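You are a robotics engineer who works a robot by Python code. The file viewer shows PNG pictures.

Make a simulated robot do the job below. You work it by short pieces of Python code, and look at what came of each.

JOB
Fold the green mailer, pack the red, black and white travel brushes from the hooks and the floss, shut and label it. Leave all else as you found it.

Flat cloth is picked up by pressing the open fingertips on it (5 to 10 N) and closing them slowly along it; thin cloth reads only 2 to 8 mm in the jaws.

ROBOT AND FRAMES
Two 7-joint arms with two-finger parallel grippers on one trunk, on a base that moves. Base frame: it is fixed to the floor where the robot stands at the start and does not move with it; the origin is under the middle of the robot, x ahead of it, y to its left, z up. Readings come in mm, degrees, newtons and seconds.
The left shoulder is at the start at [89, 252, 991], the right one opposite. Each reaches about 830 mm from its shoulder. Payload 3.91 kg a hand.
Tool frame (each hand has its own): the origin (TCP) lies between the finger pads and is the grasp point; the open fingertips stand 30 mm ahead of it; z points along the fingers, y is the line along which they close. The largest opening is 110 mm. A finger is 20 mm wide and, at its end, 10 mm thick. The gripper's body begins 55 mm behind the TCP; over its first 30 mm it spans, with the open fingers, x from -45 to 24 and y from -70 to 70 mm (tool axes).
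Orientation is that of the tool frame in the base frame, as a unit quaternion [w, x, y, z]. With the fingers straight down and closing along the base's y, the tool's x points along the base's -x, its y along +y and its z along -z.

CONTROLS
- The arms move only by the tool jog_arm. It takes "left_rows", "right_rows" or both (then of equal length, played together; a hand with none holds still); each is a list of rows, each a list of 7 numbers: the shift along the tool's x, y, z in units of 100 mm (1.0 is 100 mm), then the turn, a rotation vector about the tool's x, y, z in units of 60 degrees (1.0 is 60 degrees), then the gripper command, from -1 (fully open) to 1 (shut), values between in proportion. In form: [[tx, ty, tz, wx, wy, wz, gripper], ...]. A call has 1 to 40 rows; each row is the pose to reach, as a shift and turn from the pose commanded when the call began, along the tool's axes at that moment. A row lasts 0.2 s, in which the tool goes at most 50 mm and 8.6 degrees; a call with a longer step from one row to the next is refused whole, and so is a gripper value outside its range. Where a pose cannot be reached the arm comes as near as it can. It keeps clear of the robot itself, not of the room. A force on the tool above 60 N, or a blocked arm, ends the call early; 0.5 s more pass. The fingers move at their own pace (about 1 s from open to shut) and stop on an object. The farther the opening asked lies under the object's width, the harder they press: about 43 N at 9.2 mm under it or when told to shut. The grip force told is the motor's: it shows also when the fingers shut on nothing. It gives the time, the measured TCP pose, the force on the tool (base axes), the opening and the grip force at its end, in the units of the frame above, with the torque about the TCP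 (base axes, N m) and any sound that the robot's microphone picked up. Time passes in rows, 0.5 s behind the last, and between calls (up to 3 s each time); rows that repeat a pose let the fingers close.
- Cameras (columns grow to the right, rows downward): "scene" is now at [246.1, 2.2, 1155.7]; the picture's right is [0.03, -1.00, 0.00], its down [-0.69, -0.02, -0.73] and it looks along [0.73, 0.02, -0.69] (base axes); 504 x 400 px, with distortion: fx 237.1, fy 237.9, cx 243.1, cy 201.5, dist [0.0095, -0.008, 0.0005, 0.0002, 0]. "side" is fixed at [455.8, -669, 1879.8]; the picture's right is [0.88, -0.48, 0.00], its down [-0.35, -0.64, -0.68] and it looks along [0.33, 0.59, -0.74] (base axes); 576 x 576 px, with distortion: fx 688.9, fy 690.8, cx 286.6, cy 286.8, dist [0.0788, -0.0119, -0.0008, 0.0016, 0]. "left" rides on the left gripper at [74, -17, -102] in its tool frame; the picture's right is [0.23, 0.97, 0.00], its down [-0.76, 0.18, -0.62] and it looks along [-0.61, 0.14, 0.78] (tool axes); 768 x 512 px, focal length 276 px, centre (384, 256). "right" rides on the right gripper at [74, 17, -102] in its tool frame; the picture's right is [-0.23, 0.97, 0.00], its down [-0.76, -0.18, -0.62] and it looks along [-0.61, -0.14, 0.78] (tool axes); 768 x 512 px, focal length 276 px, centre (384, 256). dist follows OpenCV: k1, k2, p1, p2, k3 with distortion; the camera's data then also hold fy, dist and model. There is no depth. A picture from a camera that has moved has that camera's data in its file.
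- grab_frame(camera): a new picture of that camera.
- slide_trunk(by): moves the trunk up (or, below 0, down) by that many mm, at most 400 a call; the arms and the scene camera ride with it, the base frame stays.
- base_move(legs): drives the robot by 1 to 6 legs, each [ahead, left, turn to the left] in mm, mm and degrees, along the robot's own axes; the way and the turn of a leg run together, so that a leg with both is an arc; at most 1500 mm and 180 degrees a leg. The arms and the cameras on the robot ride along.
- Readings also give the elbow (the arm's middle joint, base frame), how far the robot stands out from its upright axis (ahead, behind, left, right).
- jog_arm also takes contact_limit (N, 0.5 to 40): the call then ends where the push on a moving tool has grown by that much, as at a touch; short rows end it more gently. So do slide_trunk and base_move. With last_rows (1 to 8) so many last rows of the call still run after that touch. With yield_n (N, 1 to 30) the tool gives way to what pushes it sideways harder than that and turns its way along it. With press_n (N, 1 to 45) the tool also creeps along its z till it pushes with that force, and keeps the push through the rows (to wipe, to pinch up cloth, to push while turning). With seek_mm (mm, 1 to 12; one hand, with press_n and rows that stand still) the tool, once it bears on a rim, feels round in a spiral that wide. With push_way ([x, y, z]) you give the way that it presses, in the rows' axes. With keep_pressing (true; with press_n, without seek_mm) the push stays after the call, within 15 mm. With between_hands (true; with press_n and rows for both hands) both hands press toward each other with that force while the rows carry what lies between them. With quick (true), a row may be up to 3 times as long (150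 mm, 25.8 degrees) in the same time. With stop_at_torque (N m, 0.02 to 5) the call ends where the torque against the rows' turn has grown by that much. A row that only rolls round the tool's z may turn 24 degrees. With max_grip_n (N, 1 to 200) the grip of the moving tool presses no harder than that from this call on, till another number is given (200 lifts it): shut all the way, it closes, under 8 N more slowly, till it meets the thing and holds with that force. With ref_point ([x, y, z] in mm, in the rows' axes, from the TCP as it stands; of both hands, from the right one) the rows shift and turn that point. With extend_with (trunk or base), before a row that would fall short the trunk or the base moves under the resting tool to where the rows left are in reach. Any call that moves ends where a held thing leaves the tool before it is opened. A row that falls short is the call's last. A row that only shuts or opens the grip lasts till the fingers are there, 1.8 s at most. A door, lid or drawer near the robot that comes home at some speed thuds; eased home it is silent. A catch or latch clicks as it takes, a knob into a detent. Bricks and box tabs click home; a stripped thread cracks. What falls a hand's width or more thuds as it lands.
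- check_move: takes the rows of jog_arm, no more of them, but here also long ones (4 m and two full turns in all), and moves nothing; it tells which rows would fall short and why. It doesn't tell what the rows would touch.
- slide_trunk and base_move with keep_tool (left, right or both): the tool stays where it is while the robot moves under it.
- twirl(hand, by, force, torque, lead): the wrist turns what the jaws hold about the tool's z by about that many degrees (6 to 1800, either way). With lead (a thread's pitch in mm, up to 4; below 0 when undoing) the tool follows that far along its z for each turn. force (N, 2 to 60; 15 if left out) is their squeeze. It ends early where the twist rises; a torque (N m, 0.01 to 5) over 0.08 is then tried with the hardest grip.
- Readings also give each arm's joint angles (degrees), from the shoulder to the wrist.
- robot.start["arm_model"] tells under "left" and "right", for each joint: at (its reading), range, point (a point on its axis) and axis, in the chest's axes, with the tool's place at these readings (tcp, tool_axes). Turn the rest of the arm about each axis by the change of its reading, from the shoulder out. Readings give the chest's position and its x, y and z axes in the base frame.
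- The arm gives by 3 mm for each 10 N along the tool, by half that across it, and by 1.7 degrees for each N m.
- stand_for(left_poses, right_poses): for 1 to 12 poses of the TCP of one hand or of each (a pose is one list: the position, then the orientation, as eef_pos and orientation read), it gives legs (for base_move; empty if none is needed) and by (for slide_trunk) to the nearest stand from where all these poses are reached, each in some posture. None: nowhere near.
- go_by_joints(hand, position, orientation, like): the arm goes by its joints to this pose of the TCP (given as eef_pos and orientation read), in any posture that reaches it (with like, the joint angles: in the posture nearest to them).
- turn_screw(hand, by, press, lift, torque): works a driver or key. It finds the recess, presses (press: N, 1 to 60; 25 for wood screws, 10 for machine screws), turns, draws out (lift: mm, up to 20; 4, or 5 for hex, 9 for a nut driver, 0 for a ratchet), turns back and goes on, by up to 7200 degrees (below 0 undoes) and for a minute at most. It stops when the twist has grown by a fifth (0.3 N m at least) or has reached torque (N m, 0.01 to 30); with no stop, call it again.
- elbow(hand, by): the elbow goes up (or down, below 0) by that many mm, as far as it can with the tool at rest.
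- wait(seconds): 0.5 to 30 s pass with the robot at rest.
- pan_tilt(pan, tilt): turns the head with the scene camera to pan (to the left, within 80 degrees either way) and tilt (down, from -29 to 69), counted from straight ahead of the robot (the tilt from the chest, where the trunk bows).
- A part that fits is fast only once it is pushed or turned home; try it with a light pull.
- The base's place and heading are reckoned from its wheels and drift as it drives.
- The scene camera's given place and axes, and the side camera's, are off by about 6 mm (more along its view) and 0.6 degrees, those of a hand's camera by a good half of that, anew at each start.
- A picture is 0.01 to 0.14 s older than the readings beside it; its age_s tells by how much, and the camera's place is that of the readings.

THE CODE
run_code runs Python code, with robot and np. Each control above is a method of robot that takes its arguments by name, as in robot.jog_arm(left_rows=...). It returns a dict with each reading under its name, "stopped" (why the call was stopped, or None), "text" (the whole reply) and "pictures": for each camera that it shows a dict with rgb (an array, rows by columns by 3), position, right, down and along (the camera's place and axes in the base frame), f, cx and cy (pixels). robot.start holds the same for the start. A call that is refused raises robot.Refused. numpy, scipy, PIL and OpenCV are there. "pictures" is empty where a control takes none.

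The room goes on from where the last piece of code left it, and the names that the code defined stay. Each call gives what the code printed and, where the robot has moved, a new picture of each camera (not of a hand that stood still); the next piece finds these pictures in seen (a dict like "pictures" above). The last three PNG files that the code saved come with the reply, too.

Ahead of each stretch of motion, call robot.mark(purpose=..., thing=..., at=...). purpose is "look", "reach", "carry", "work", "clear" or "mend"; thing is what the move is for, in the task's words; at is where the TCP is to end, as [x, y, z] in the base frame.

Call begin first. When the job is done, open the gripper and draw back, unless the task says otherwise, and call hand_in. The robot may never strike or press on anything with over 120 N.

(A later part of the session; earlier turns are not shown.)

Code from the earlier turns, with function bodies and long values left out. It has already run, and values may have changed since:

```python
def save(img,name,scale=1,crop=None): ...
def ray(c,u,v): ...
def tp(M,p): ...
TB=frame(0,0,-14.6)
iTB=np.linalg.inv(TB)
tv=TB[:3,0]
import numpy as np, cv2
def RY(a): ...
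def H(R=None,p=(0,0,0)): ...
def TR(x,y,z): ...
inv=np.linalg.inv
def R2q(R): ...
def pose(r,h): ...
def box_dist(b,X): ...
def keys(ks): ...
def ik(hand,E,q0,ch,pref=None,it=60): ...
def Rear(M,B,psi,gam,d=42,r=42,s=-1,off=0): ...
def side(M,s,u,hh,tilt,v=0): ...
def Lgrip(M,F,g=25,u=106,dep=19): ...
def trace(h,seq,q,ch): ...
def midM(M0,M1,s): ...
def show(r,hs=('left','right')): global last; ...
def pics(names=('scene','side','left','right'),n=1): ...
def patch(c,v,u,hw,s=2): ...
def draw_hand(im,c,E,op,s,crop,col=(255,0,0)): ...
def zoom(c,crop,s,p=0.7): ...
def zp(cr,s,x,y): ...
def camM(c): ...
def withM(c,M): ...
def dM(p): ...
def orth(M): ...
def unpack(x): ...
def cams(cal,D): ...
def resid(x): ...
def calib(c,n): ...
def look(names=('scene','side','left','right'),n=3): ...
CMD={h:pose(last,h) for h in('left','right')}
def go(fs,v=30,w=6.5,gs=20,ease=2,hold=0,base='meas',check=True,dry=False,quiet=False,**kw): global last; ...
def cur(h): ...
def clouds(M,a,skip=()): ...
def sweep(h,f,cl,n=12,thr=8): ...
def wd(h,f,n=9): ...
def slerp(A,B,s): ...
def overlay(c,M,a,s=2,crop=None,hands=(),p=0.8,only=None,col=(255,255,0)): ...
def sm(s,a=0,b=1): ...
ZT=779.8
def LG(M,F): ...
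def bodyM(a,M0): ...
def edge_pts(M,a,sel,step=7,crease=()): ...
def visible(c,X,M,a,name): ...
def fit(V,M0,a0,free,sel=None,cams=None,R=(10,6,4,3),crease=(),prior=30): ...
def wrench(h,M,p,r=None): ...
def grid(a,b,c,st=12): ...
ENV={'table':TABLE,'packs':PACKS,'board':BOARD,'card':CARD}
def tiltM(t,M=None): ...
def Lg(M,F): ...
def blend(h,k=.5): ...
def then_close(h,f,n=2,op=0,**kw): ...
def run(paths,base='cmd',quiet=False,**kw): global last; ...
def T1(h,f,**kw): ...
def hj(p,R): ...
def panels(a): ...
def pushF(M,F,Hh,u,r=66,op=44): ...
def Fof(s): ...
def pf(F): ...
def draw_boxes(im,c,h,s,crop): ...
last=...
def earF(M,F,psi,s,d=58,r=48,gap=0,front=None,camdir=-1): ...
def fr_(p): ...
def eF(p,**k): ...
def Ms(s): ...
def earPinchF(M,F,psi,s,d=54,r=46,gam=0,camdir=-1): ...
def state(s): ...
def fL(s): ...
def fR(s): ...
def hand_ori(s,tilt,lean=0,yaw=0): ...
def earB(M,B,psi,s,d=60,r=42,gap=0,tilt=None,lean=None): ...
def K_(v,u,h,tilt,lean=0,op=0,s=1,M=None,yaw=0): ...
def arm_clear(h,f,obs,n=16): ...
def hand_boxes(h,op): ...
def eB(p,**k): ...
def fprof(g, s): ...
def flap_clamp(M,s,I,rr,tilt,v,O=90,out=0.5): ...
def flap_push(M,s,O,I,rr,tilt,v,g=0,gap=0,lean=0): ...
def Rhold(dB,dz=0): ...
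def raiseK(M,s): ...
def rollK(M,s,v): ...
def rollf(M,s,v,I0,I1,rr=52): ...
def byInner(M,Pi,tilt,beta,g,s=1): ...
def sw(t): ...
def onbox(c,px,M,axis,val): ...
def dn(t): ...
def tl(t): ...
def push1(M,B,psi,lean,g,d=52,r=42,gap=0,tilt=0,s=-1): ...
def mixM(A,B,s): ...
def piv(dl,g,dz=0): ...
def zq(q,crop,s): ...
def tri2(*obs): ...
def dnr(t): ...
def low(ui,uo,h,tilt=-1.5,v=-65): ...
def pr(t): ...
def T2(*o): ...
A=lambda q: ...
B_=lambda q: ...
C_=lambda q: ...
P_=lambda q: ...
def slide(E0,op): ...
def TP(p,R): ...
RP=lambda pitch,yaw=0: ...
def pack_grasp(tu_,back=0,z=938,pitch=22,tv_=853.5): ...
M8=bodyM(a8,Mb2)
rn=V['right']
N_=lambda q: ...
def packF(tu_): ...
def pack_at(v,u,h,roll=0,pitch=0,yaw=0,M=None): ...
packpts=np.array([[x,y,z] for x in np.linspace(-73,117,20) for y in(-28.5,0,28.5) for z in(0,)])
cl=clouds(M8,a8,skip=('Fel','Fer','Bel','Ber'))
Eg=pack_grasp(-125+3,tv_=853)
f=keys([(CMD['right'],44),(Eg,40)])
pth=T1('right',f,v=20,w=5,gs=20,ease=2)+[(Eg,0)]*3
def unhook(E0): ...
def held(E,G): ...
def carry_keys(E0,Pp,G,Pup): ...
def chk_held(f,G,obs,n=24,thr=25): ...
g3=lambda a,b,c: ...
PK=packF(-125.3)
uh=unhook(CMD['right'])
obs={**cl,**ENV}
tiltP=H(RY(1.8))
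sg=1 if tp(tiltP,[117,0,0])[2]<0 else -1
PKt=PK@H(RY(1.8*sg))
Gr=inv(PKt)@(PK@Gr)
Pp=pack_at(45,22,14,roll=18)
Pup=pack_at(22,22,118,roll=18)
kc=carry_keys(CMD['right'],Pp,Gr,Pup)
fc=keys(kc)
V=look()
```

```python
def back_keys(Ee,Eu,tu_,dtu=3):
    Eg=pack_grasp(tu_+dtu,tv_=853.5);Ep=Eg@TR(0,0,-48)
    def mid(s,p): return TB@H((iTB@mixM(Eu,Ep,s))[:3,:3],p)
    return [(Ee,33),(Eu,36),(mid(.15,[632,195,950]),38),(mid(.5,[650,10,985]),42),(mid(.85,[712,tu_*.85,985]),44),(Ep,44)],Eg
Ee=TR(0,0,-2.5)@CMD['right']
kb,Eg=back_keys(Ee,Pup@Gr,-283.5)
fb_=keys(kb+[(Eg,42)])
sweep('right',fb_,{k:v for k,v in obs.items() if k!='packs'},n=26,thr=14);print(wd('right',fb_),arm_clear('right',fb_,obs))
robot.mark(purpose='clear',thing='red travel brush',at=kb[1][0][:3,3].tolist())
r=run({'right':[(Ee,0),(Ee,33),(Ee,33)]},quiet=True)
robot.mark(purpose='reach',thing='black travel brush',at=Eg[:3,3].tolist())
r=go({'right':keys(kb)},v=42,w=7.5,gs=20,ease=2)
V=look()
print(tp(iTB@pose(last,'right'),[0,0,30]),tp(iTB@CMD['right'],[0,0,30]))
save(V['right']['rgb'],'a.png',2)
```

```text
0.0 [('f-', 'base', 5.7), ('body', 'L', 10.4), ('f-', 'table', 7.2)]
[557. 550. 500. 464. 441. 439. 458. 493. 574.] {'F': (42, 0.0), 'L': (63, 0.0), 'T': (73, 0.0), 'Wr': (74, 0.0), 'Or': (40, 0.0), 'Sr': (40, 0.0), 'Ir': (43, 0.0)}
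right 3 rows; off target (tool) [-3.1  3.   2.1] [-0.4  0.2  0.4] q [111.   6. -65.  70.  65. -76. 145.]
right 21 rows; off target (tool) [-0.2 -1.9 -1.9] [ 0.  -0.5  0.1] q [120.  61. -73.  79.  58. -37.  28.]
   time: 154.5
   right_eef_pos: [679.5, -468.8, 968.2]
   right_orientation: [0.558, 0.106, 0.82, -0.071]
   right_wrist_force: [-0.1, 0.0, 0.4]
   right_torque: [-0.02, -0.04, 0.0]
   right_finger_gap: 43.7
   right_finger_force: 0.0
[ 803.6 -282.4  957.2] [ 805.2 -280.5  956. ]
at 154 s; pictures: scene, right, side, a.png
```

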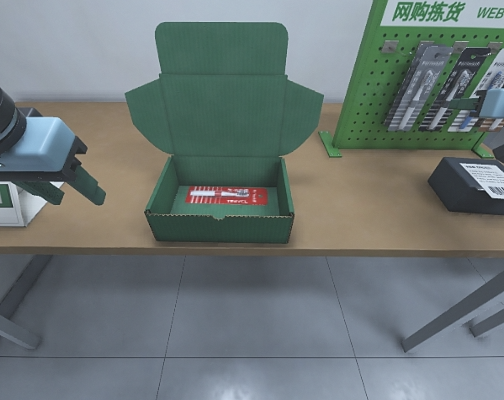

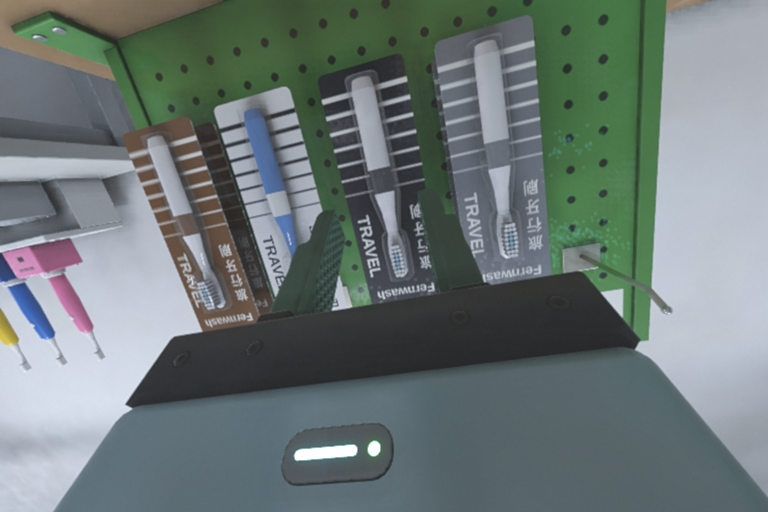

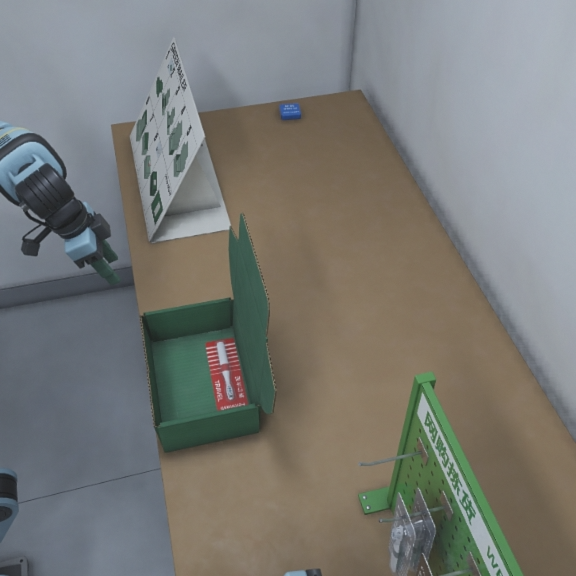

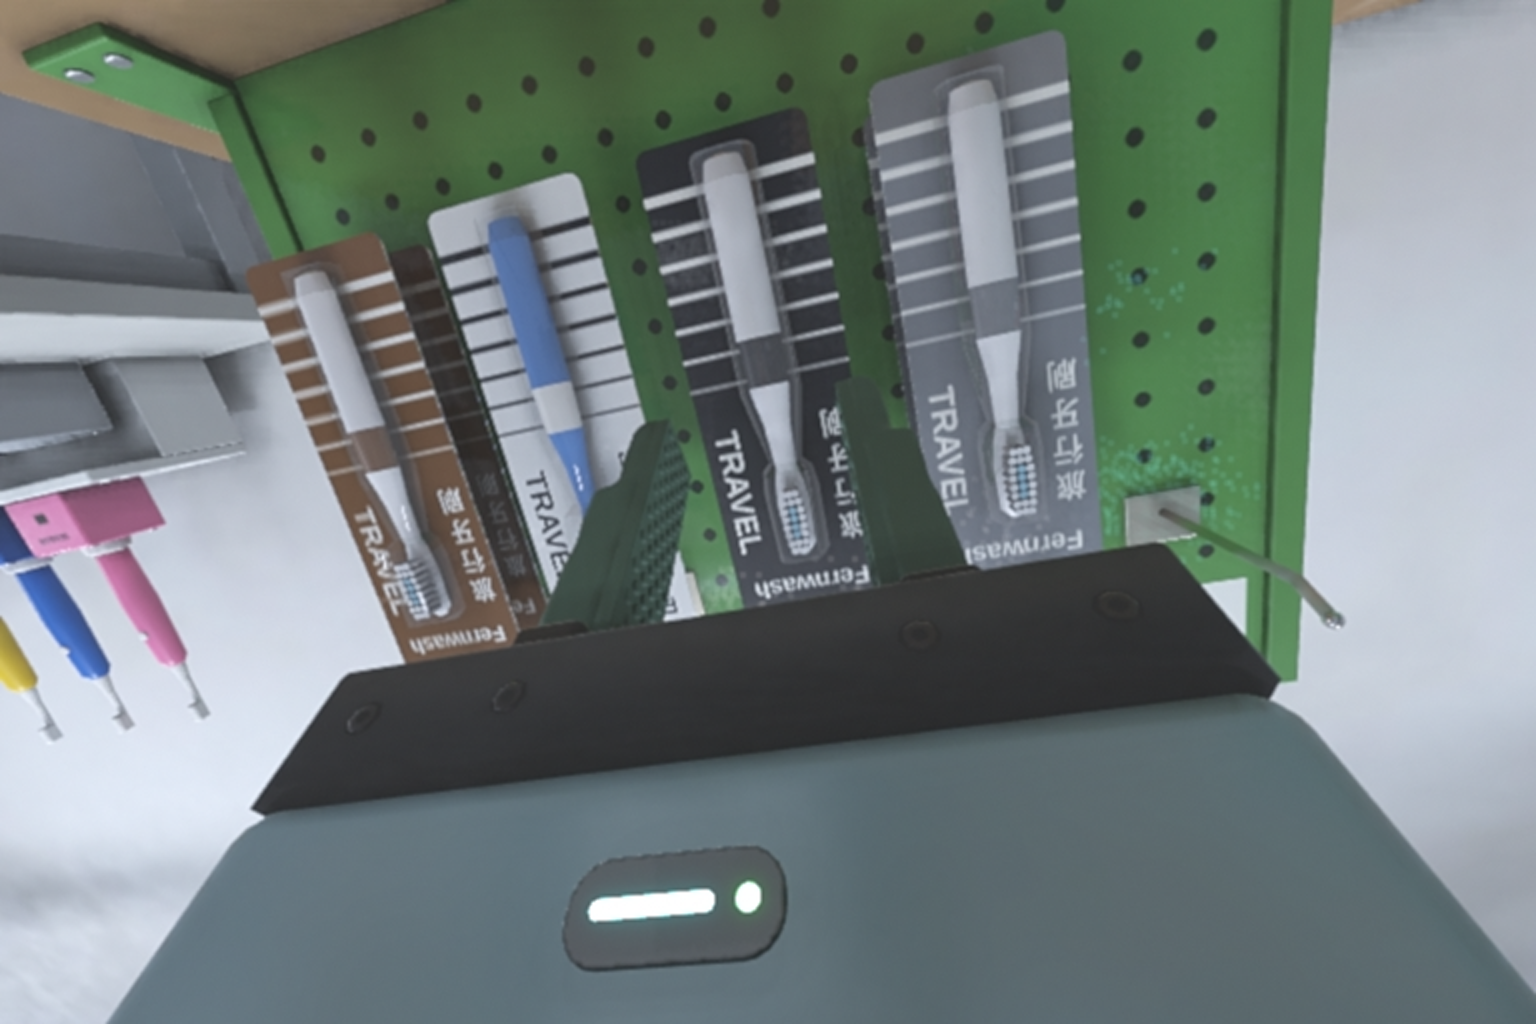

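```python
rb=V['right'];Q_=lambda q:(rb,zq(q,(0,0),2))
print('black band',T2(N_((392,468)),Q_((770,383))),'white band',T2(N_((231,508)),Q_((566,432))))
print('black head',T2(N_((437,612)),Q_((800,556))),'black bottom',T2(N_((322,272)),Q_((724,152))),'white bottom',T2(N_((151,323)),Q_((505,218))))
print('red tip',onbox(rb,zq((1335,620),(0,0),2),TB,0,817).round(1))
tu_b=onbox(rb,zq((770,383),(0,0),2),TB,0,845)[1];print(tu_b, onbox(rn,zq((778,385),(0,0),2),TB,0,845))
Eg=pack_grasp(tu_b-0.6+2,tv_=854)
pth=T1('right',keys([(CMD['right'],44),(Eg,40)]),v=20,w=5,gs=20,ease=2)+[(Eg,0)]*3
r=run({'right':pth},max_grip_n=14)
print(tp(iTB@pose(last,'right'),[-10,0,30]))
assert 17<last['right_finger_gap']<24
PK=packF(tp(iTB@pose(last,'right'),[0,0,30])[1]);Gb=inv(PK@H(RY(1.8*sg)))@pose(last,'right')
Pp=pack_at(-3,22,6.5,roll=3);Pup=pack_at(-3,22,115,roll=5)
robot.mark(purpose='carry',thing='black travel brush',at=(Pp@Gb)[:3,3].tolist())
r=run({'right':unhook(CMD['right'])})
V=look()
kc=carry_keys(CMD['right'],Pp,Gb,Pup);fc=keys(kc)
print(chk_held(fc,Gb,obs));sweep('right',fc,obs,n=20,thr=14);print(arm_clear('right',fc,obs))
```

```text
black band (array([ 851.4, -281.8,  948.4]), np.float64(0.7)) white band (array([ 852.4, -361.5,  950.2]), np.float64(0.5))
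black head (array([ 845.2, -283.5, 1010.8]), np.float64(2.3)) black bottom (array([ 856. , -281.2,  874.2]), np.float64(0.3)) white bottom (array([ 857. , -361. ,  874.7]), np.float64(0.5))
red tip [ 817.  -124.6 1052. ]
-281.10775121791755 [ 845.  -124.5  948.1]
right 8 rows; off target (tool) [ 1.6 -2.3 -0.3] [ 0.2 -0.5  0.2] q [119.  52. -73.  64.  62. -32.  20.]
   time: 157.9
   right_eef_pos: [723.9, -480.0, 947.9]
   right_orientation: [0.558, 0.107, 0.82, -0.072]
   right_wrist_force: [-0.8, -0.8, 0.0]
   right_mean force: [0.18, 0.2, 0.1]
   right_torque: [-0.01, 0.0, 0.02]
   right_finger_gap: 20.3
   right_finger_force: 11.3
[ 853.1 -282.1  946.2]
right 8 rows; off target (tool) [ 1.5 -2.1 -1.4] [ 0.2 -0.5  0.2] q [117.  64. -71.  82.  56. -37.  30.]
   time: 160.0
   right_eef_pos: [665.0, -464.4, 965.4]
   right_orientation: [0.558, 0.107, 0.82, -0.072]
   right_wrist_force: [-0.1, 0.0, -0.5]
   right_torque: [0.0, 0.0, 0.04]
   right_finger_gap: 20.3
   right_finger_force: 11.2
{'base': (5, 1.0), 'Il': (24, 0.91), 'table': (7, 1.0), 'packs': (16, 0.0)}
1.0 [('f+', 'base', 7.7), ('f-', 'base', 7.2), ('f+', 'table', 8.7), ('f-', 'table', 8.4)]
{'F': (52, 1.0), 'L': (59, 1.0), 'T': (67, 0.93), 'Wr': (71, 1.0), 'Or': (50, 1.0), 'Sr': (49, 1.0), 'Ir': (51, 1.0)}
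at 160 s; pictures: scene, right, side
```

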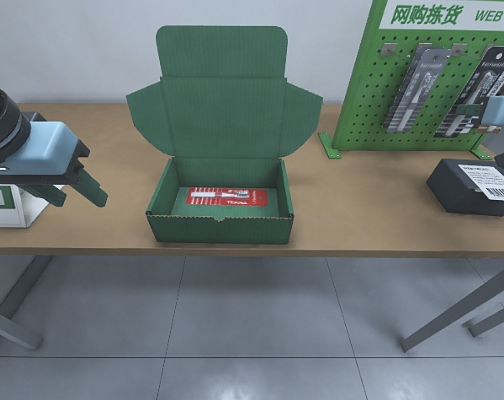

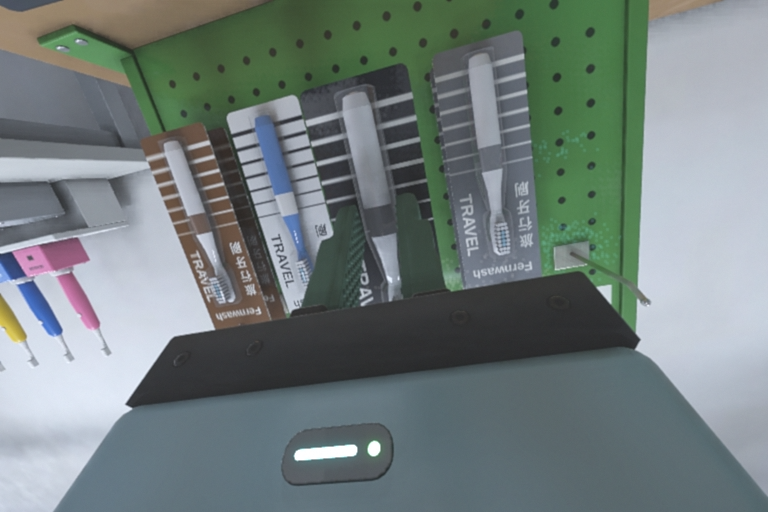

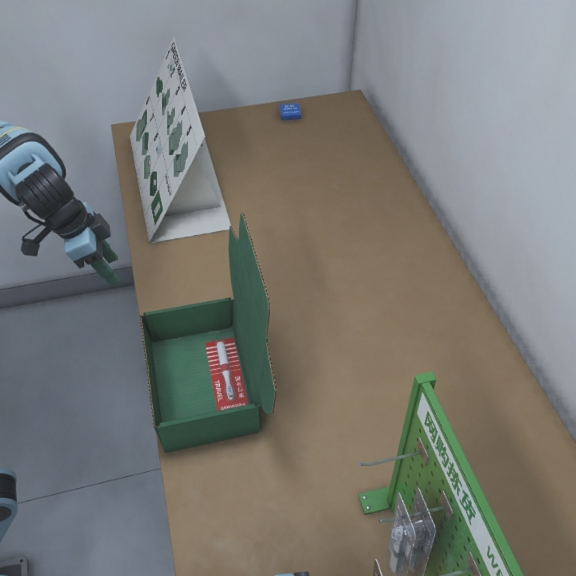

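```python
rc_=np.array([onbox(V['side'],q,M8,2,3) for q in[(206.5,343),(234,339),(248.5,404),(219,410)]]);print(rc_.round(0),rc_.mean(0))
vb=min(1,rc_.mean(0)[0]-47)
Pp=pack_at(vb,22,7,roll=4);Pup=pack_at(vb-3,22,115,roll=5)
kc=carry_keys(CMD['right'],Pp,Gb,Pup)
r=go({'right':keys(kc)},v=42,w=7.5,gs=20,ease=3,hold=1)
print(tp(inv(M8)@pose(last,'right'),[0,0,30]))
assert 17<last['right_finger_gap']<24 and abs(last['right_wrist_force'][2])<6
Vb=look(('right',),1)
Ee=CMD['right'].copy()
kb,Eg=back_keys(Ee,Pup@Gb,-361,dtu=2)
sweep('right',keys(kb+[(Eg,42)]),{k:v for k,v in obs.items() if k!='packs'},n=26,thr=14);print(wd('right',keys(kb+[(Eg,42)])),arm_clear('right',keys(kb+[(Eg,42)]),obs))
robot.mark(purpose='clear',thing='black travel brush',at=kb[1][0][:3,3].tolist())
r=run({'right':[(Ee,33),(Ee,33)]},quiet=True)
robot.mark(purpose='reach',thing='white travel brush',at=Eg[:3,3].tolist())
r=go({'right':keys(kb)},v=42,w=7.5,gs=20,ease=2)
V=look()
print(tp(iTB@pose(last,'right'),[0,0,30]),tp(iTB@CMD['right'],[0,0,30]))
save(V['right']['rgb'],'a.png',2)
```

```text
[[ 25.  90.   3.]
 [ 80.  87.   3.]
 [ 78. -69.   3.]
 [ 22. -69.   3.]] [51.3  9.8  3. ]
right 23 rows; off target (tool) [0.1 3.4 1.4] [-0.3  0.3  0.6] q [111.   4. -64.  68.  75. -84. 148.]
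   time: 164.9
   right_eef_pos: [686.4, 79.9, 819.5]
   right_orientation: [-0.097, 0.776, 0.596, 0.183]
   right_wrist_force: [0.8, 0.2, 1.0]
   right_torque: [0.02, -0.01, 0.01]
   right_finger_gap: 20.3
   right_finger_force: 10.9
[ 4.3 23.8 11.2]
0.0 [('f+', 'base', 9.3), ('f-', 'base', 6.4), ('f+', 'table', 10.6), ('f-', 'table', 7.6)]
[562. 567. 525. 483. 453. 452. 477. 523. 608.] {'F': (43, 0.0), 'L': (59, 0.0), 'T': (67, 0.0), 'Wr': (70, 0.0), 'Or': (41, 0.0), 'Sr': (41, 0.0), 'Ir': (44, 0.0)}
right 2 rows; off target (tool) [0.2 3.4 1.4] [-0.3  0.3  0.6] q [111.   4. -64.  68.  75. -84. 148.]
right 23 rows; off target (tool) [ 1.3 -2.4 -1.3] [ 0.3 -0.   0.2] q [117.  61. -66.  65.  76. -34.   3.]
   time: 170.7
   right_eef_pos: [659.6, -545.3, 966.5]
   right_orientation: [0.555, 0.108, 0.822, -0.072]
   right_wrist_force: [-0.2, 0.5, -1.0]
   right_torque: [-0.01, -0.03, 0.03]
   right_finger_gap: 43.4
   right_finger_force: 0.0
[ 803.6 -361.6  955.3] [ 805.2 -359.   956. ]
at 171 s; pictures: scene, right, side, a.png
```

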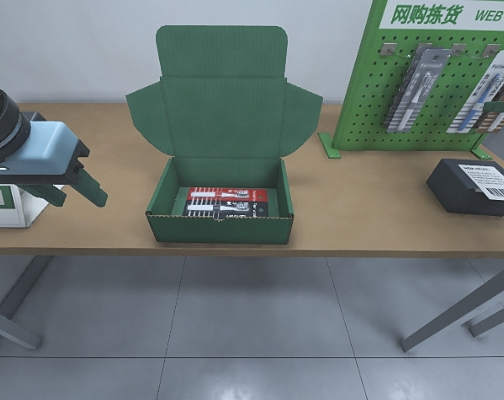

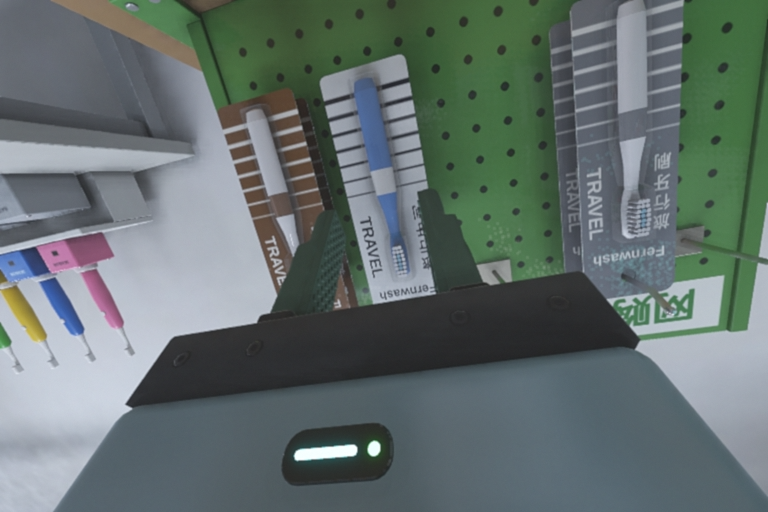

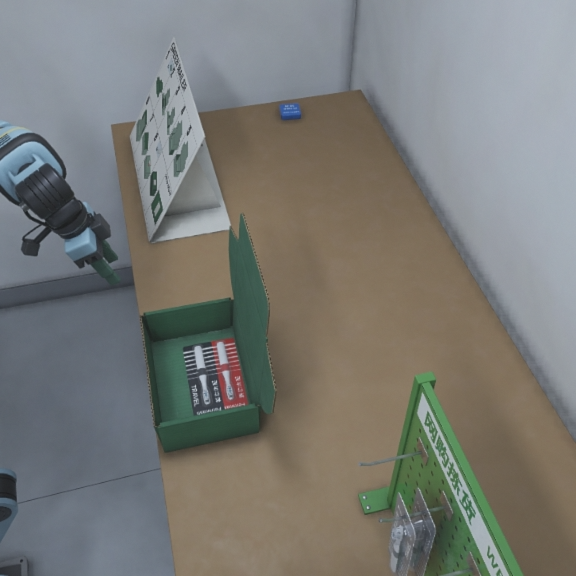

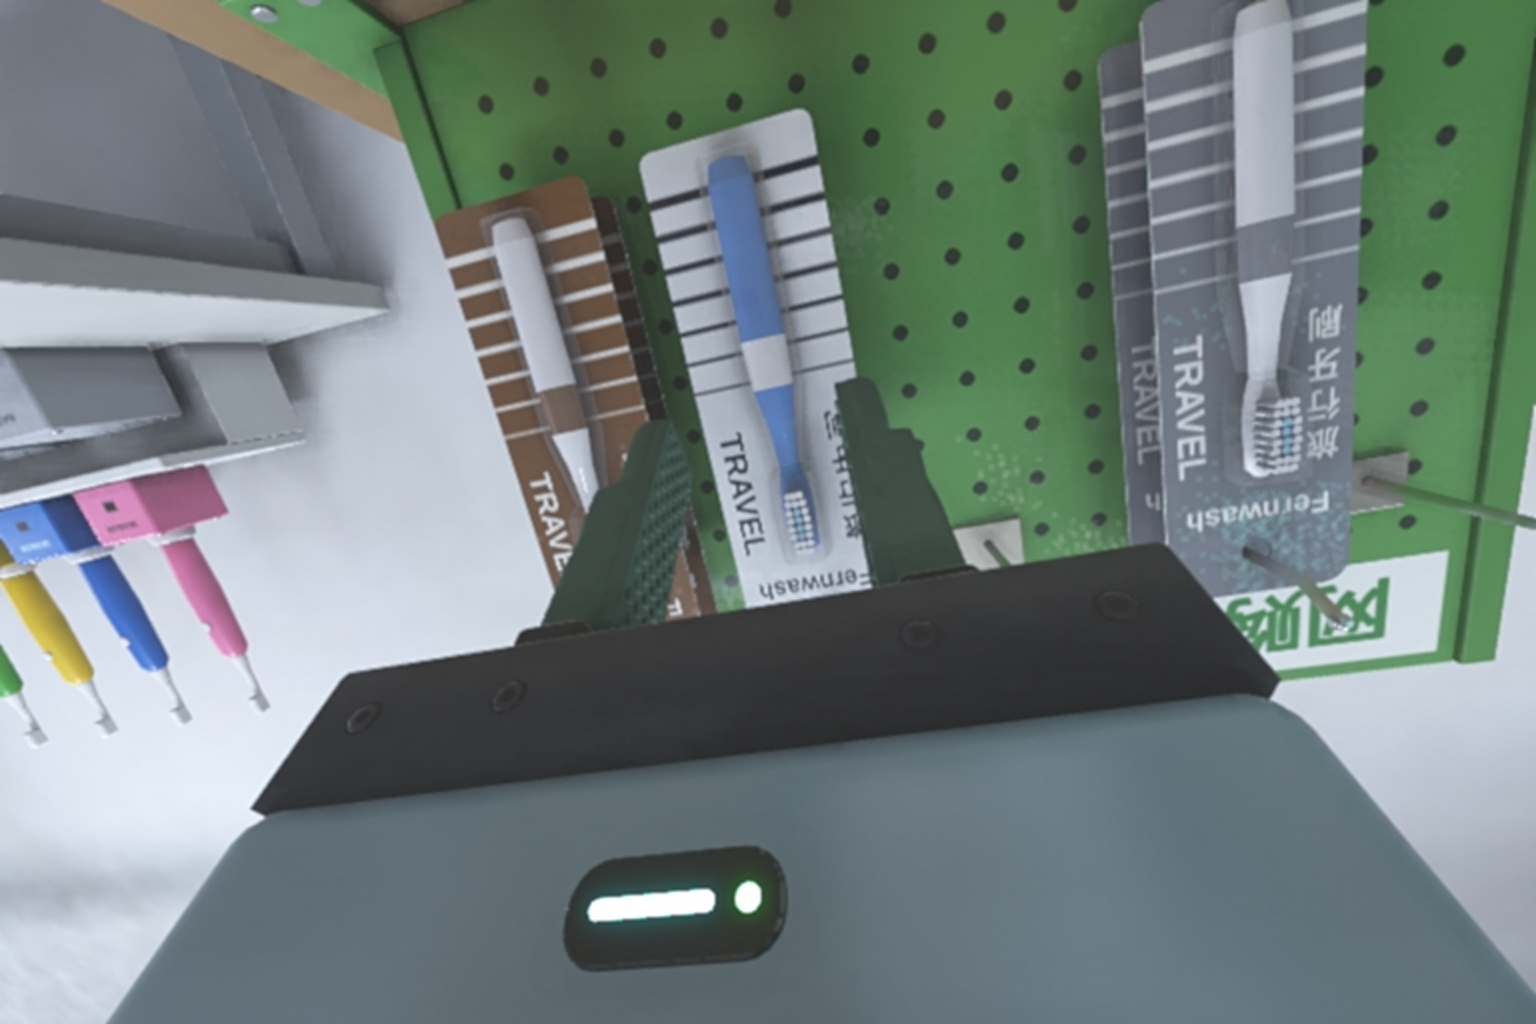

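```python
tu_w=onbox(V['right'],zq((773,387),(0,0),2),TB,0,845)[1];print(tu_w)
bc_=np.array([onbox(V['side'],q,M8,2,3) for q in[(183,347),(195,416)]]);print(bc_.round(0))
Eg=pack_grasp(tu_w-0.8+2.3,tv_=854.5,z=939)
pth=T1('right',keys([(CMD['right'],44),(Eg,40)]),v=20,w=5,gs=20,ease=2)+[(Eg,0)]*3
r=run({'right':pth},max_grip_n=14)
print(tp(iTB@pose(last,'right'),[-10,0,30]))
assert 17<last['right_finger_gap']<24
PK=packF(tp(iTB@pose(last,'right'),[0,0,30])[1]);Gw=inv(PK@H(RY(1.8*sg)))@pose(last,'right')
vw=bc_[:,0].mean()+28.5-44-3
Pp=pack_at(vw,20,11,roll=-12);Pup=pack_at(vw+8,20,115,roll=-4)
robot.mark(purpose='carry',thing='white travel brush',at=(Pp@Gw)[:3,3].tolist())
r=run({'right':unhook(CMD['right'])})
V=look()
kc=carry_keys(CMD['right'],Pp,Gw,Pup);fc=keys(kc)
print(vw,chk_held(fc,Gw,obs));sweep('right',fc,obs,n=30,thr=14);print(arm_clear('right',fc,obs))
```

```text
-358.6967783788335
[[-22.  92.   3.]
 [-23. -71.   3.]]
right 8 rows; off target (tool) [ 0.7 -4.2 -1.7] [ 0.2 -0.2  0.3] q [117.  51. -64.  48.  82. -33. -10.]
   time: 174.2
   right_eef_pos: [703.5, -556.7, 950.2]
   right_orientation: [0.556, 0.108, 0.821, -0.071]
   right_wrist_force: [0.2, 0.4, -0.5]
   right_mean force: [0.06, -0.03, -0.02]
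   right_torque: [0.04, 0.02, 0.02]
   right_finger_gap: 20.4
   right_finger_force: 11.0
[ 852.7 -361.5  948.3]
right 8 rows; off target (tool) [ 1.7 -2.1 -1.1] [ 0.2 -0.2  0.3] q [118.  65. -69.  71.  75. -34.   8.]
   time: 176.3
   right_eef_pos: [646.1, -539.6, 966.1]
   right_orientation: [0.556, 0.108, 0.821, -0.071]
   right_wrist_force: [-0.8, 0.6, -0.7]
   right_torque: [-0.01, 0.01, 0.02]
   right_finger_gap: 20.4
   right_finger_force: 10.9
-40.94073179437203 {'base': (5, 1.0), 'F': (17, 1.0), 'Ir': (23, 1.0), 'table': (6, 1.0), 'packs': (14, 0.0)}
1.0 [('f+', 'base', 10.5), ('f-', 'base', 12.6), ('f+', 'table', 12.5)]
{'F': (59, 1.0), 'L': (43, 1.0), 'T': (53, 1.0), 'Wr': (54, 1.0), 'Or': (54, 1.0), 'Sr': (54, 1.0), 'Ir': (55, 1.0)}
at 176 s; pictures: scene, right, side
```

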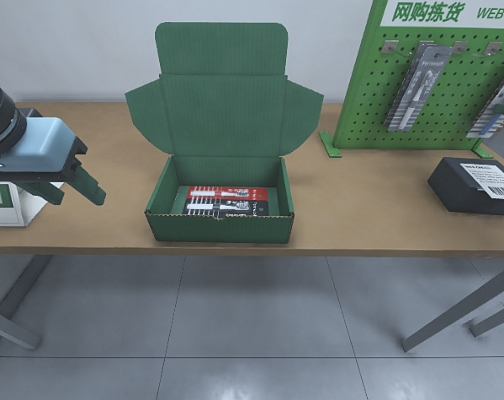

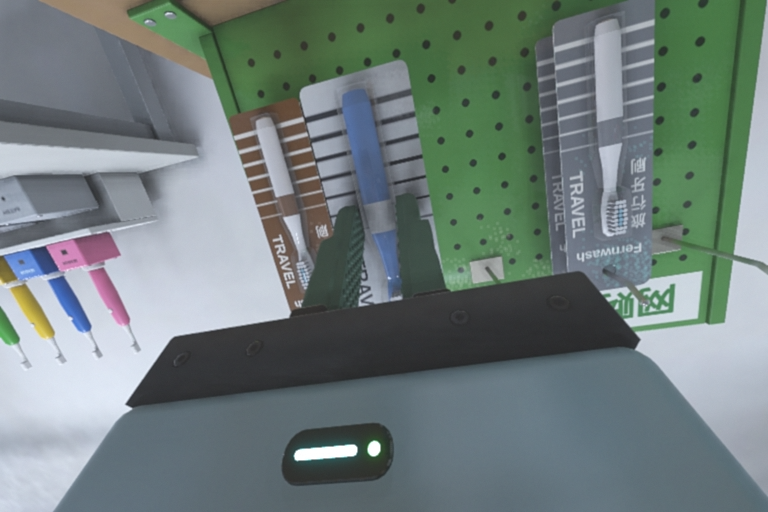

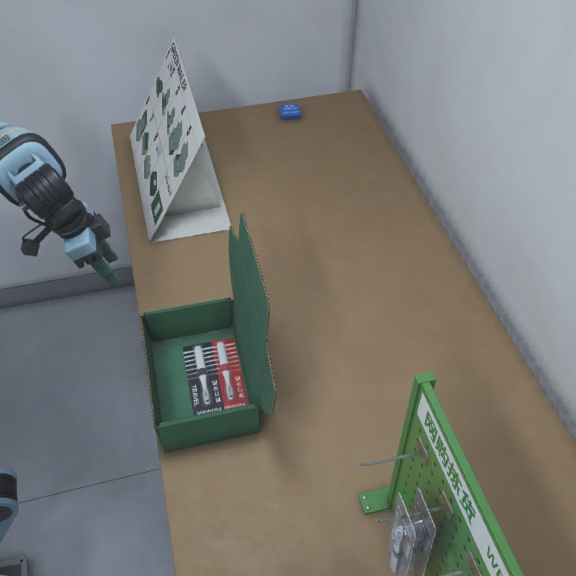

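```python
r=go({'right':fc},v=42,w=7.5,gs=20,ease=3,hold=1)
print(tp(inv(M8)@pose(last,'right'),[0,0,30]))
assert 17<last['right_finger_gap']<24 and abs(last['right_wrist_force'][2])<6
V=look(n=6)
save(zoom(V['side'],(265,85,325,135),18,p=.8),'a.png')
save(zoom(V['side'],(90,20,400,250),4,p=.8),'b.png')
```

```text
right 24 rows; off target (tool) [ 0.3  1.8 -1.7] [-0.4  0.6  0.4] q [113.   4. -65.  64.  90. -91. 150.]
   time: 181.2
   right_eef_pos: [652.0, 83.6, 825.4]
   right_orientation: [-0.207, 0.789, 0.57, 0.103]
   right_wrist_force: [0.0, 0.3, 1.0]
   right_torque: [0.04, -0.08, -0.01]
   right_finger_gap: 20.4
   right_finger_force: 11.5
[-37.4  18.7  17.7]
at 181 s; pictures: scene, right, side, a.png, b.png
```

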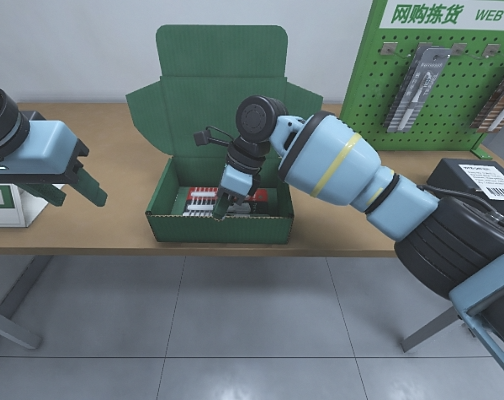

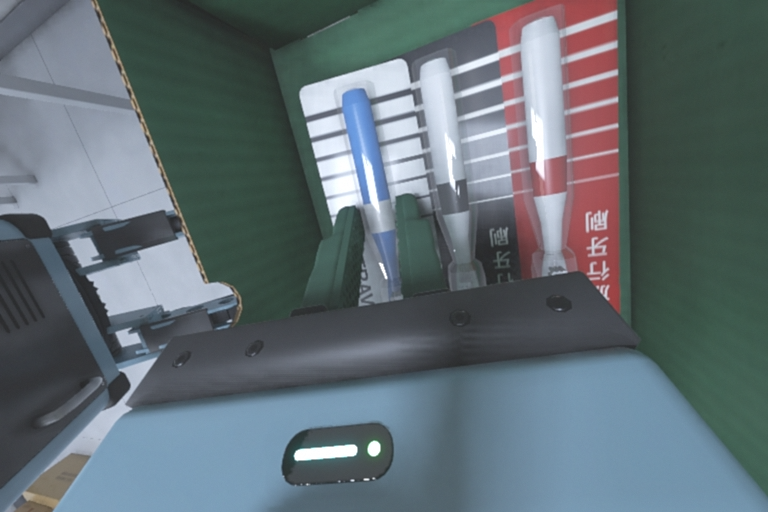

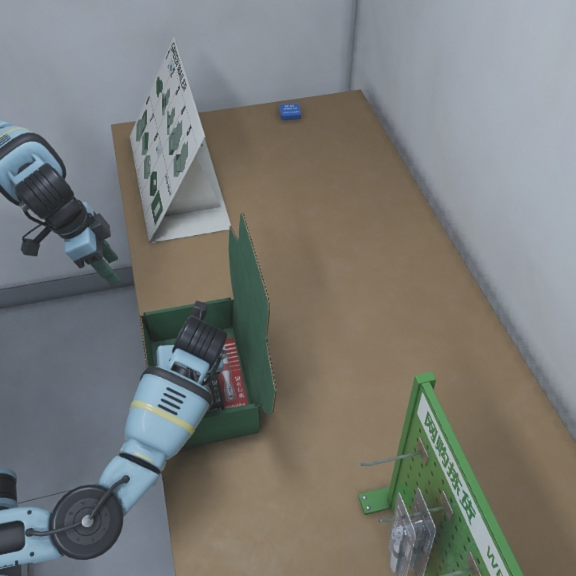

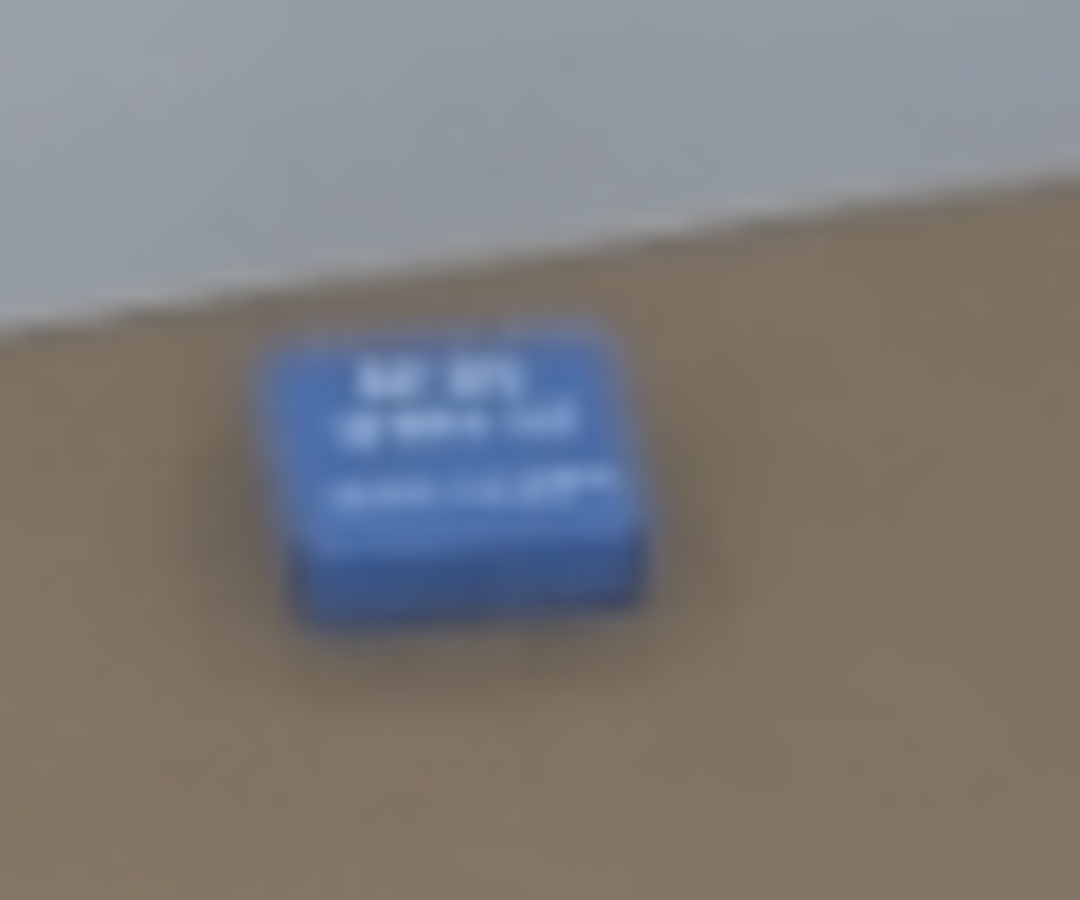

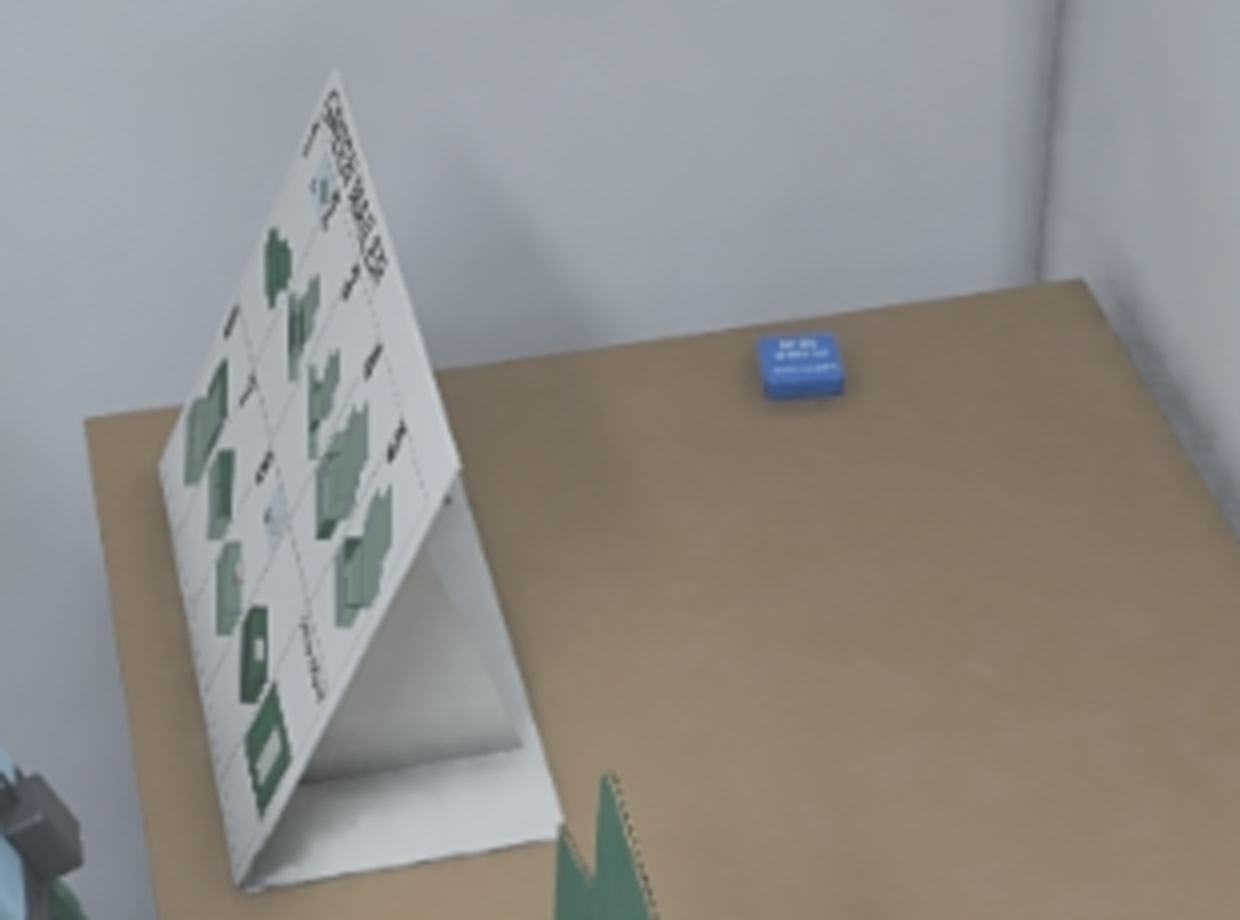

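```python
sd=V['side'];F_=lambda q:zq(q,(265,85),18)
print('bottom',[onbox(sd,F_(q),TB,2,ZT).round(1).tolist() for q in[(305,640),(655,607)]])
for hz in(14,17,20): print(hz,[onbox(sd,F_(q),TB,2,ZT+hz).round(1)[:2].tolist() for q in[(298,558),(652,522),(603,315),(248,350)]])
G_=lambda q:zq(q,(90,20),4)
print('table',[onbox(sd,G_(q),TB,2,ZT).round(0).tolist() for q in[(84,420),(1082,279)]])
print('card base',[onbox(sd,G_(q),TB,2,ZT).round(0).tolist() for q in[(240,886),(565,835),(160,465),(522,745)]],'ridge',[onbox(sd,G_(q),TB,2,1043).round(0).tolist() for q in[(336,68),(460,466)]])
for q in[(1042,270),(1060,0)]: print([onbox(sd,G_(q),TB,2,z).round(0).tolist() for z in(0,300,600,800,1000)])
# floor line of the left wall in the side picture
print([onbox(sd,q,TB,2,0).round(0).tolist() for q in[(2,309),(60,298),(120,287)]])
save(zoom(V['right'],(0,100,260,512),3,p=.6),'a.png')
def pl(E): return E[:3,3].tolist()+R2q(E[:3,:3]).tolist() if hasattr(R2q(E[:3,:3]),'tolist') else E[:3,3].tolist()+list(R2q(E[:3,:3]))
for ln in(0,15,30):
    E=TP([1029,1090,785],hand_ori(1,0,ln));print(ln,robot.stand_for(left_poses=[pl(E)])['text'])
```

```text
bottom [[998.8, 1046.6, 779.8], [1053.1, 1042.0, 779.8]]
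14 [[998.0, 1047.6], [1052.8, 1043.6], [1059.7, 1099.5], [1003.7, 1103.6]]
17 [[996.9, 1043.2], [1051.5, 1039.3], [1058.4, 1094.9], [1002.7, 1099.0]]
20 [[995.8, 1038.8], [1050.3, 1034.9], [1057.2, 1090.4], [1001.6, 1094.5]]
table [[541.0, 1135.0, 780.0], [1256.0, 1139.0, 780.0]]
card base [[590.0, 654.0, 780.0], [779.0, 652.0, 780.0], [586.0, 1072.0, 780.0], [770.0, 736.0, 780.0]] ridge [[736.0, 1065.0, 1043.0], [741.0, 652.0, 1043.0]]
[[1670.0, 2354.0, 0.0], [1501.0, 1893.0, 300.0], [1333.0, 1433.0, 600.0], [1220.0, 1126.0, 800.0], [1108.0, 819.0, 1000.0]]
[[1899.0, 2999.0, 0.0], [1694.0, 2435.0, 300.0], [1489.0, 1872.0, 600.0], [1352.0, 1497.0, 800.0], [1216.0, 1121.0, 1000.0]]
[[30.0, 1272.0, 0.0], [228.0, 1276.0, 0.0], [441.0, 1278.0, 0.0]]
0 legs: [[450.0, 525.0, 0.0]]
by: 100.0
15 legs: [[375.0, 450.0, 0.0]]
by: 0.0
30 legs: [[375.0, 375.0, 0.0]]
by: 0.0
at 181 s; pictures: scene, side, a.png
```

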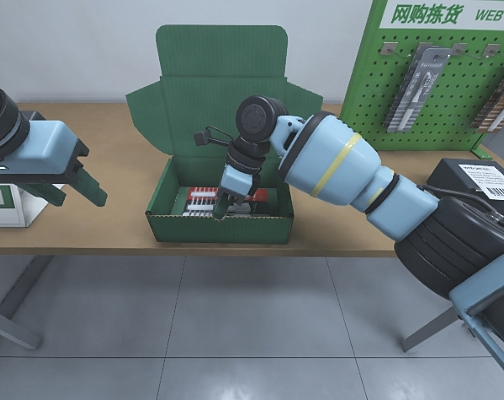

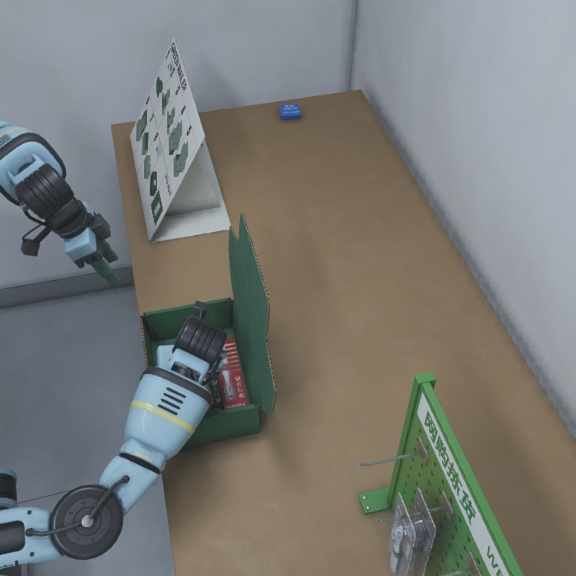

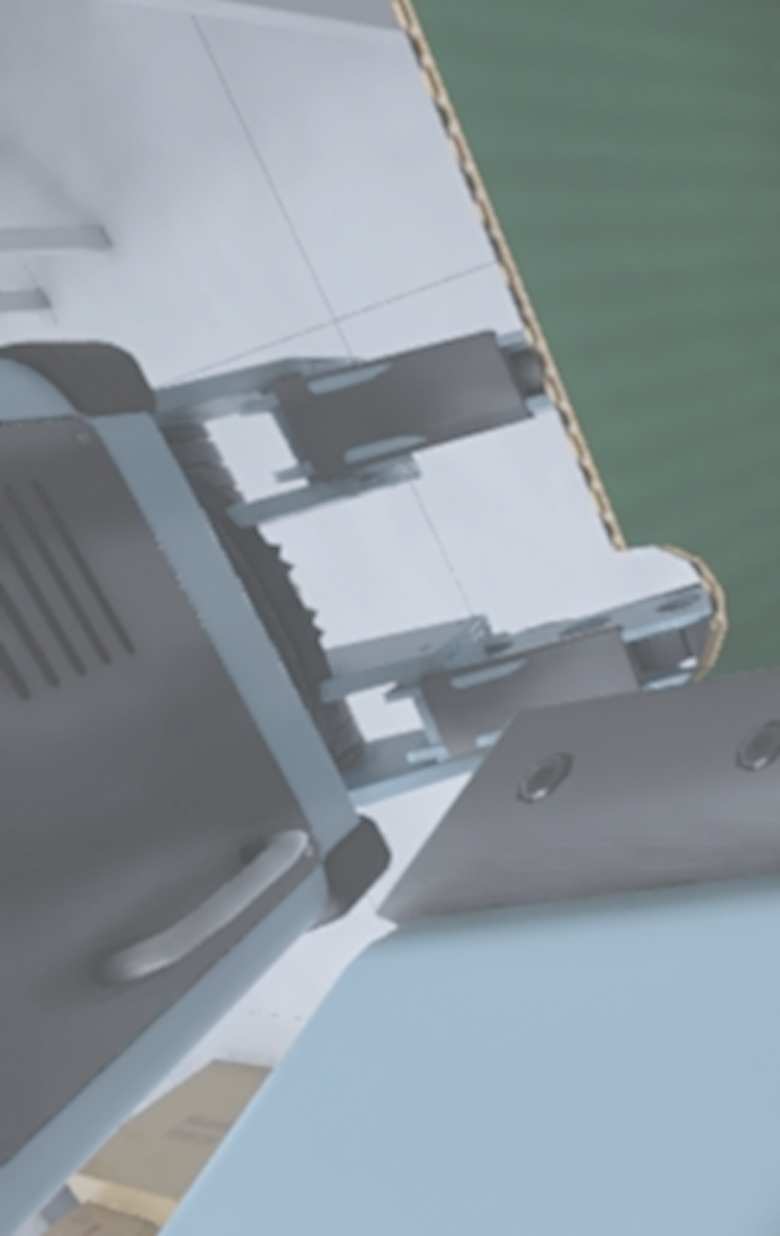

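```python
save(zoom(Vb['right'],(0,100,260,512),3,p=.6),'b.png')
cR=V['right']
print(tp(iTB,np.array(cR['position'])).round(0),tp(iTB,np.array(Vb['right']['position'])).round(0))
W_=lambda q:zq(q,(0,100),3)
for nm,q in [('chest low L',(150,395)),('chest low R',(390,850)),('panel low L',(85,420)),('panel low R',(325,870)),('thigh L top',(275,378)),('thigh L bot',(495,333)),('thigh R top',(420,675)),('thigh R bot',(620,632)),('knee R',(700,590))]:
    o,d=ray(cR,*W_(q));print(nm,[onbox(cR,W_(q),TB,0,x).round(0).tolist() for x in(200,100,0,-100)])
print(last['chest position'],tp(iTB,np.array(last['chest position'])),last['stands out'],tp(iTB,np.array(last['left_elbow'])),tp(iTB,np.array(last['right_elbow'])))
print(robot.start['text'][:3000] if 'text' in robot.start else robot.start.keys())
```

```text
[656. 270. 941.] [655. 276. 944.]
chest low L [[200.0, 312.0, 758.0], [100.0, 321.0, 718.0], [0.0, 330.0, 678.0], [-100.0, 339.0, 638.0]]
chest low R [[200.0, 107.0, 758.0], [100.0, 71.0, 718.0], [0.0, 35.0, 677.0], [-100.0, -0.0, 637.0]]
panel low L [[200.0, 307.0, 777.0], [100.0, 315.0, 741.0], [0.0, 323.0, 705.0], [-100.0, 331.0, 669.0]]
panel low R [[200.0, 115.0, 778.0], [100.0, 81.0, 743.0], [0.0, 46.0, 707.0], [-100.0, 12.0, 671.0]]
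thigh L top [[200.0, 311.0, 721.0], [100.0, 320.0, 673.0], [0.0, 329.0, 625.0], [-100.0, 338.0, 576.0]]
thigh L bot [[200.0, 317.0, 628.0], [100.0, 327.0, 559.0], [0.0, 338.0, 491.0], [-100.0, 348.0, 422.0]]
thigh R top [[200.0, 171.0, 721.0], [100.0, 149.0, 672.0], [0.0, 128.0, 624.0], [-100.0, 106.0, 576.0]]
thigh R bot [[200.0, 145.0, 628.0], [100.0, 117.0, 559.0], [0.0, 89.0, 490.0], [-100.0, 62.0, 422.0]]
knee R [[200.0, 144.0, 571.0], [100.0, 116.0, 489.0], [0.0, 89.0, 408.0], [-100.0, 61.0, 327.0]]
[144.9, 161.4, 1005.1] [  99.5  192.7 1005.1] [675.0, 321.0, 575.0, 328.0] [ 310.7  706.5 1076.9] [443.6 -59.4 929.3]
time: 0.0
left_eef_pos: [480.6, 137.5, 991.1]
left_orientation: [0.0, -0.001, 1.0, 0.0]
left_wrist_force: [-0.5, -0.9, 0.3]
left_torque: [0.0, -0.01, -0.04]
left_finger_gap: 110.0
left_finger_force: 0.0
left_joint angles: [134.1, 30.7, -66.4, 102.4, -76.3, 115.2, -103.8]
left_elbow: [385.4, 401.4, 1044.5]
right_eef_pos: [409.6, -137.4, 944.5]
right_orientation: [0.0, 0.0, 1.0, 0.0]
right_wrist_force: [0.1, 0.0, -1.0]
right_torque: [-0.01, 0.0, -0.01]
right_finger_gap: 110.0
right_finger_force: 0.0
right_joint angles: [124.5, 33.4, -60.3, 120.9, 104.4, -115.2, 90.4]
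right_elbow: [382.0, -410.5, 997.0]
trunk travel left (down, up): [-250.0, 264.0]
robot x, y, heading: [-1.5, -0.6, -0.0]
stands out: [524.0, 321.0, 472.0, 488.0]
chest position: [73.9, -0.6, 1003.2]
chest axes: [[0.8068, 0.0, -0.5908], [0.0, 1.0, 0.0], [0.5908, 0.0, 0.8068]]
head pan, tilt: [1.5, 43.3]
at 181 s; pictures: b.png
```

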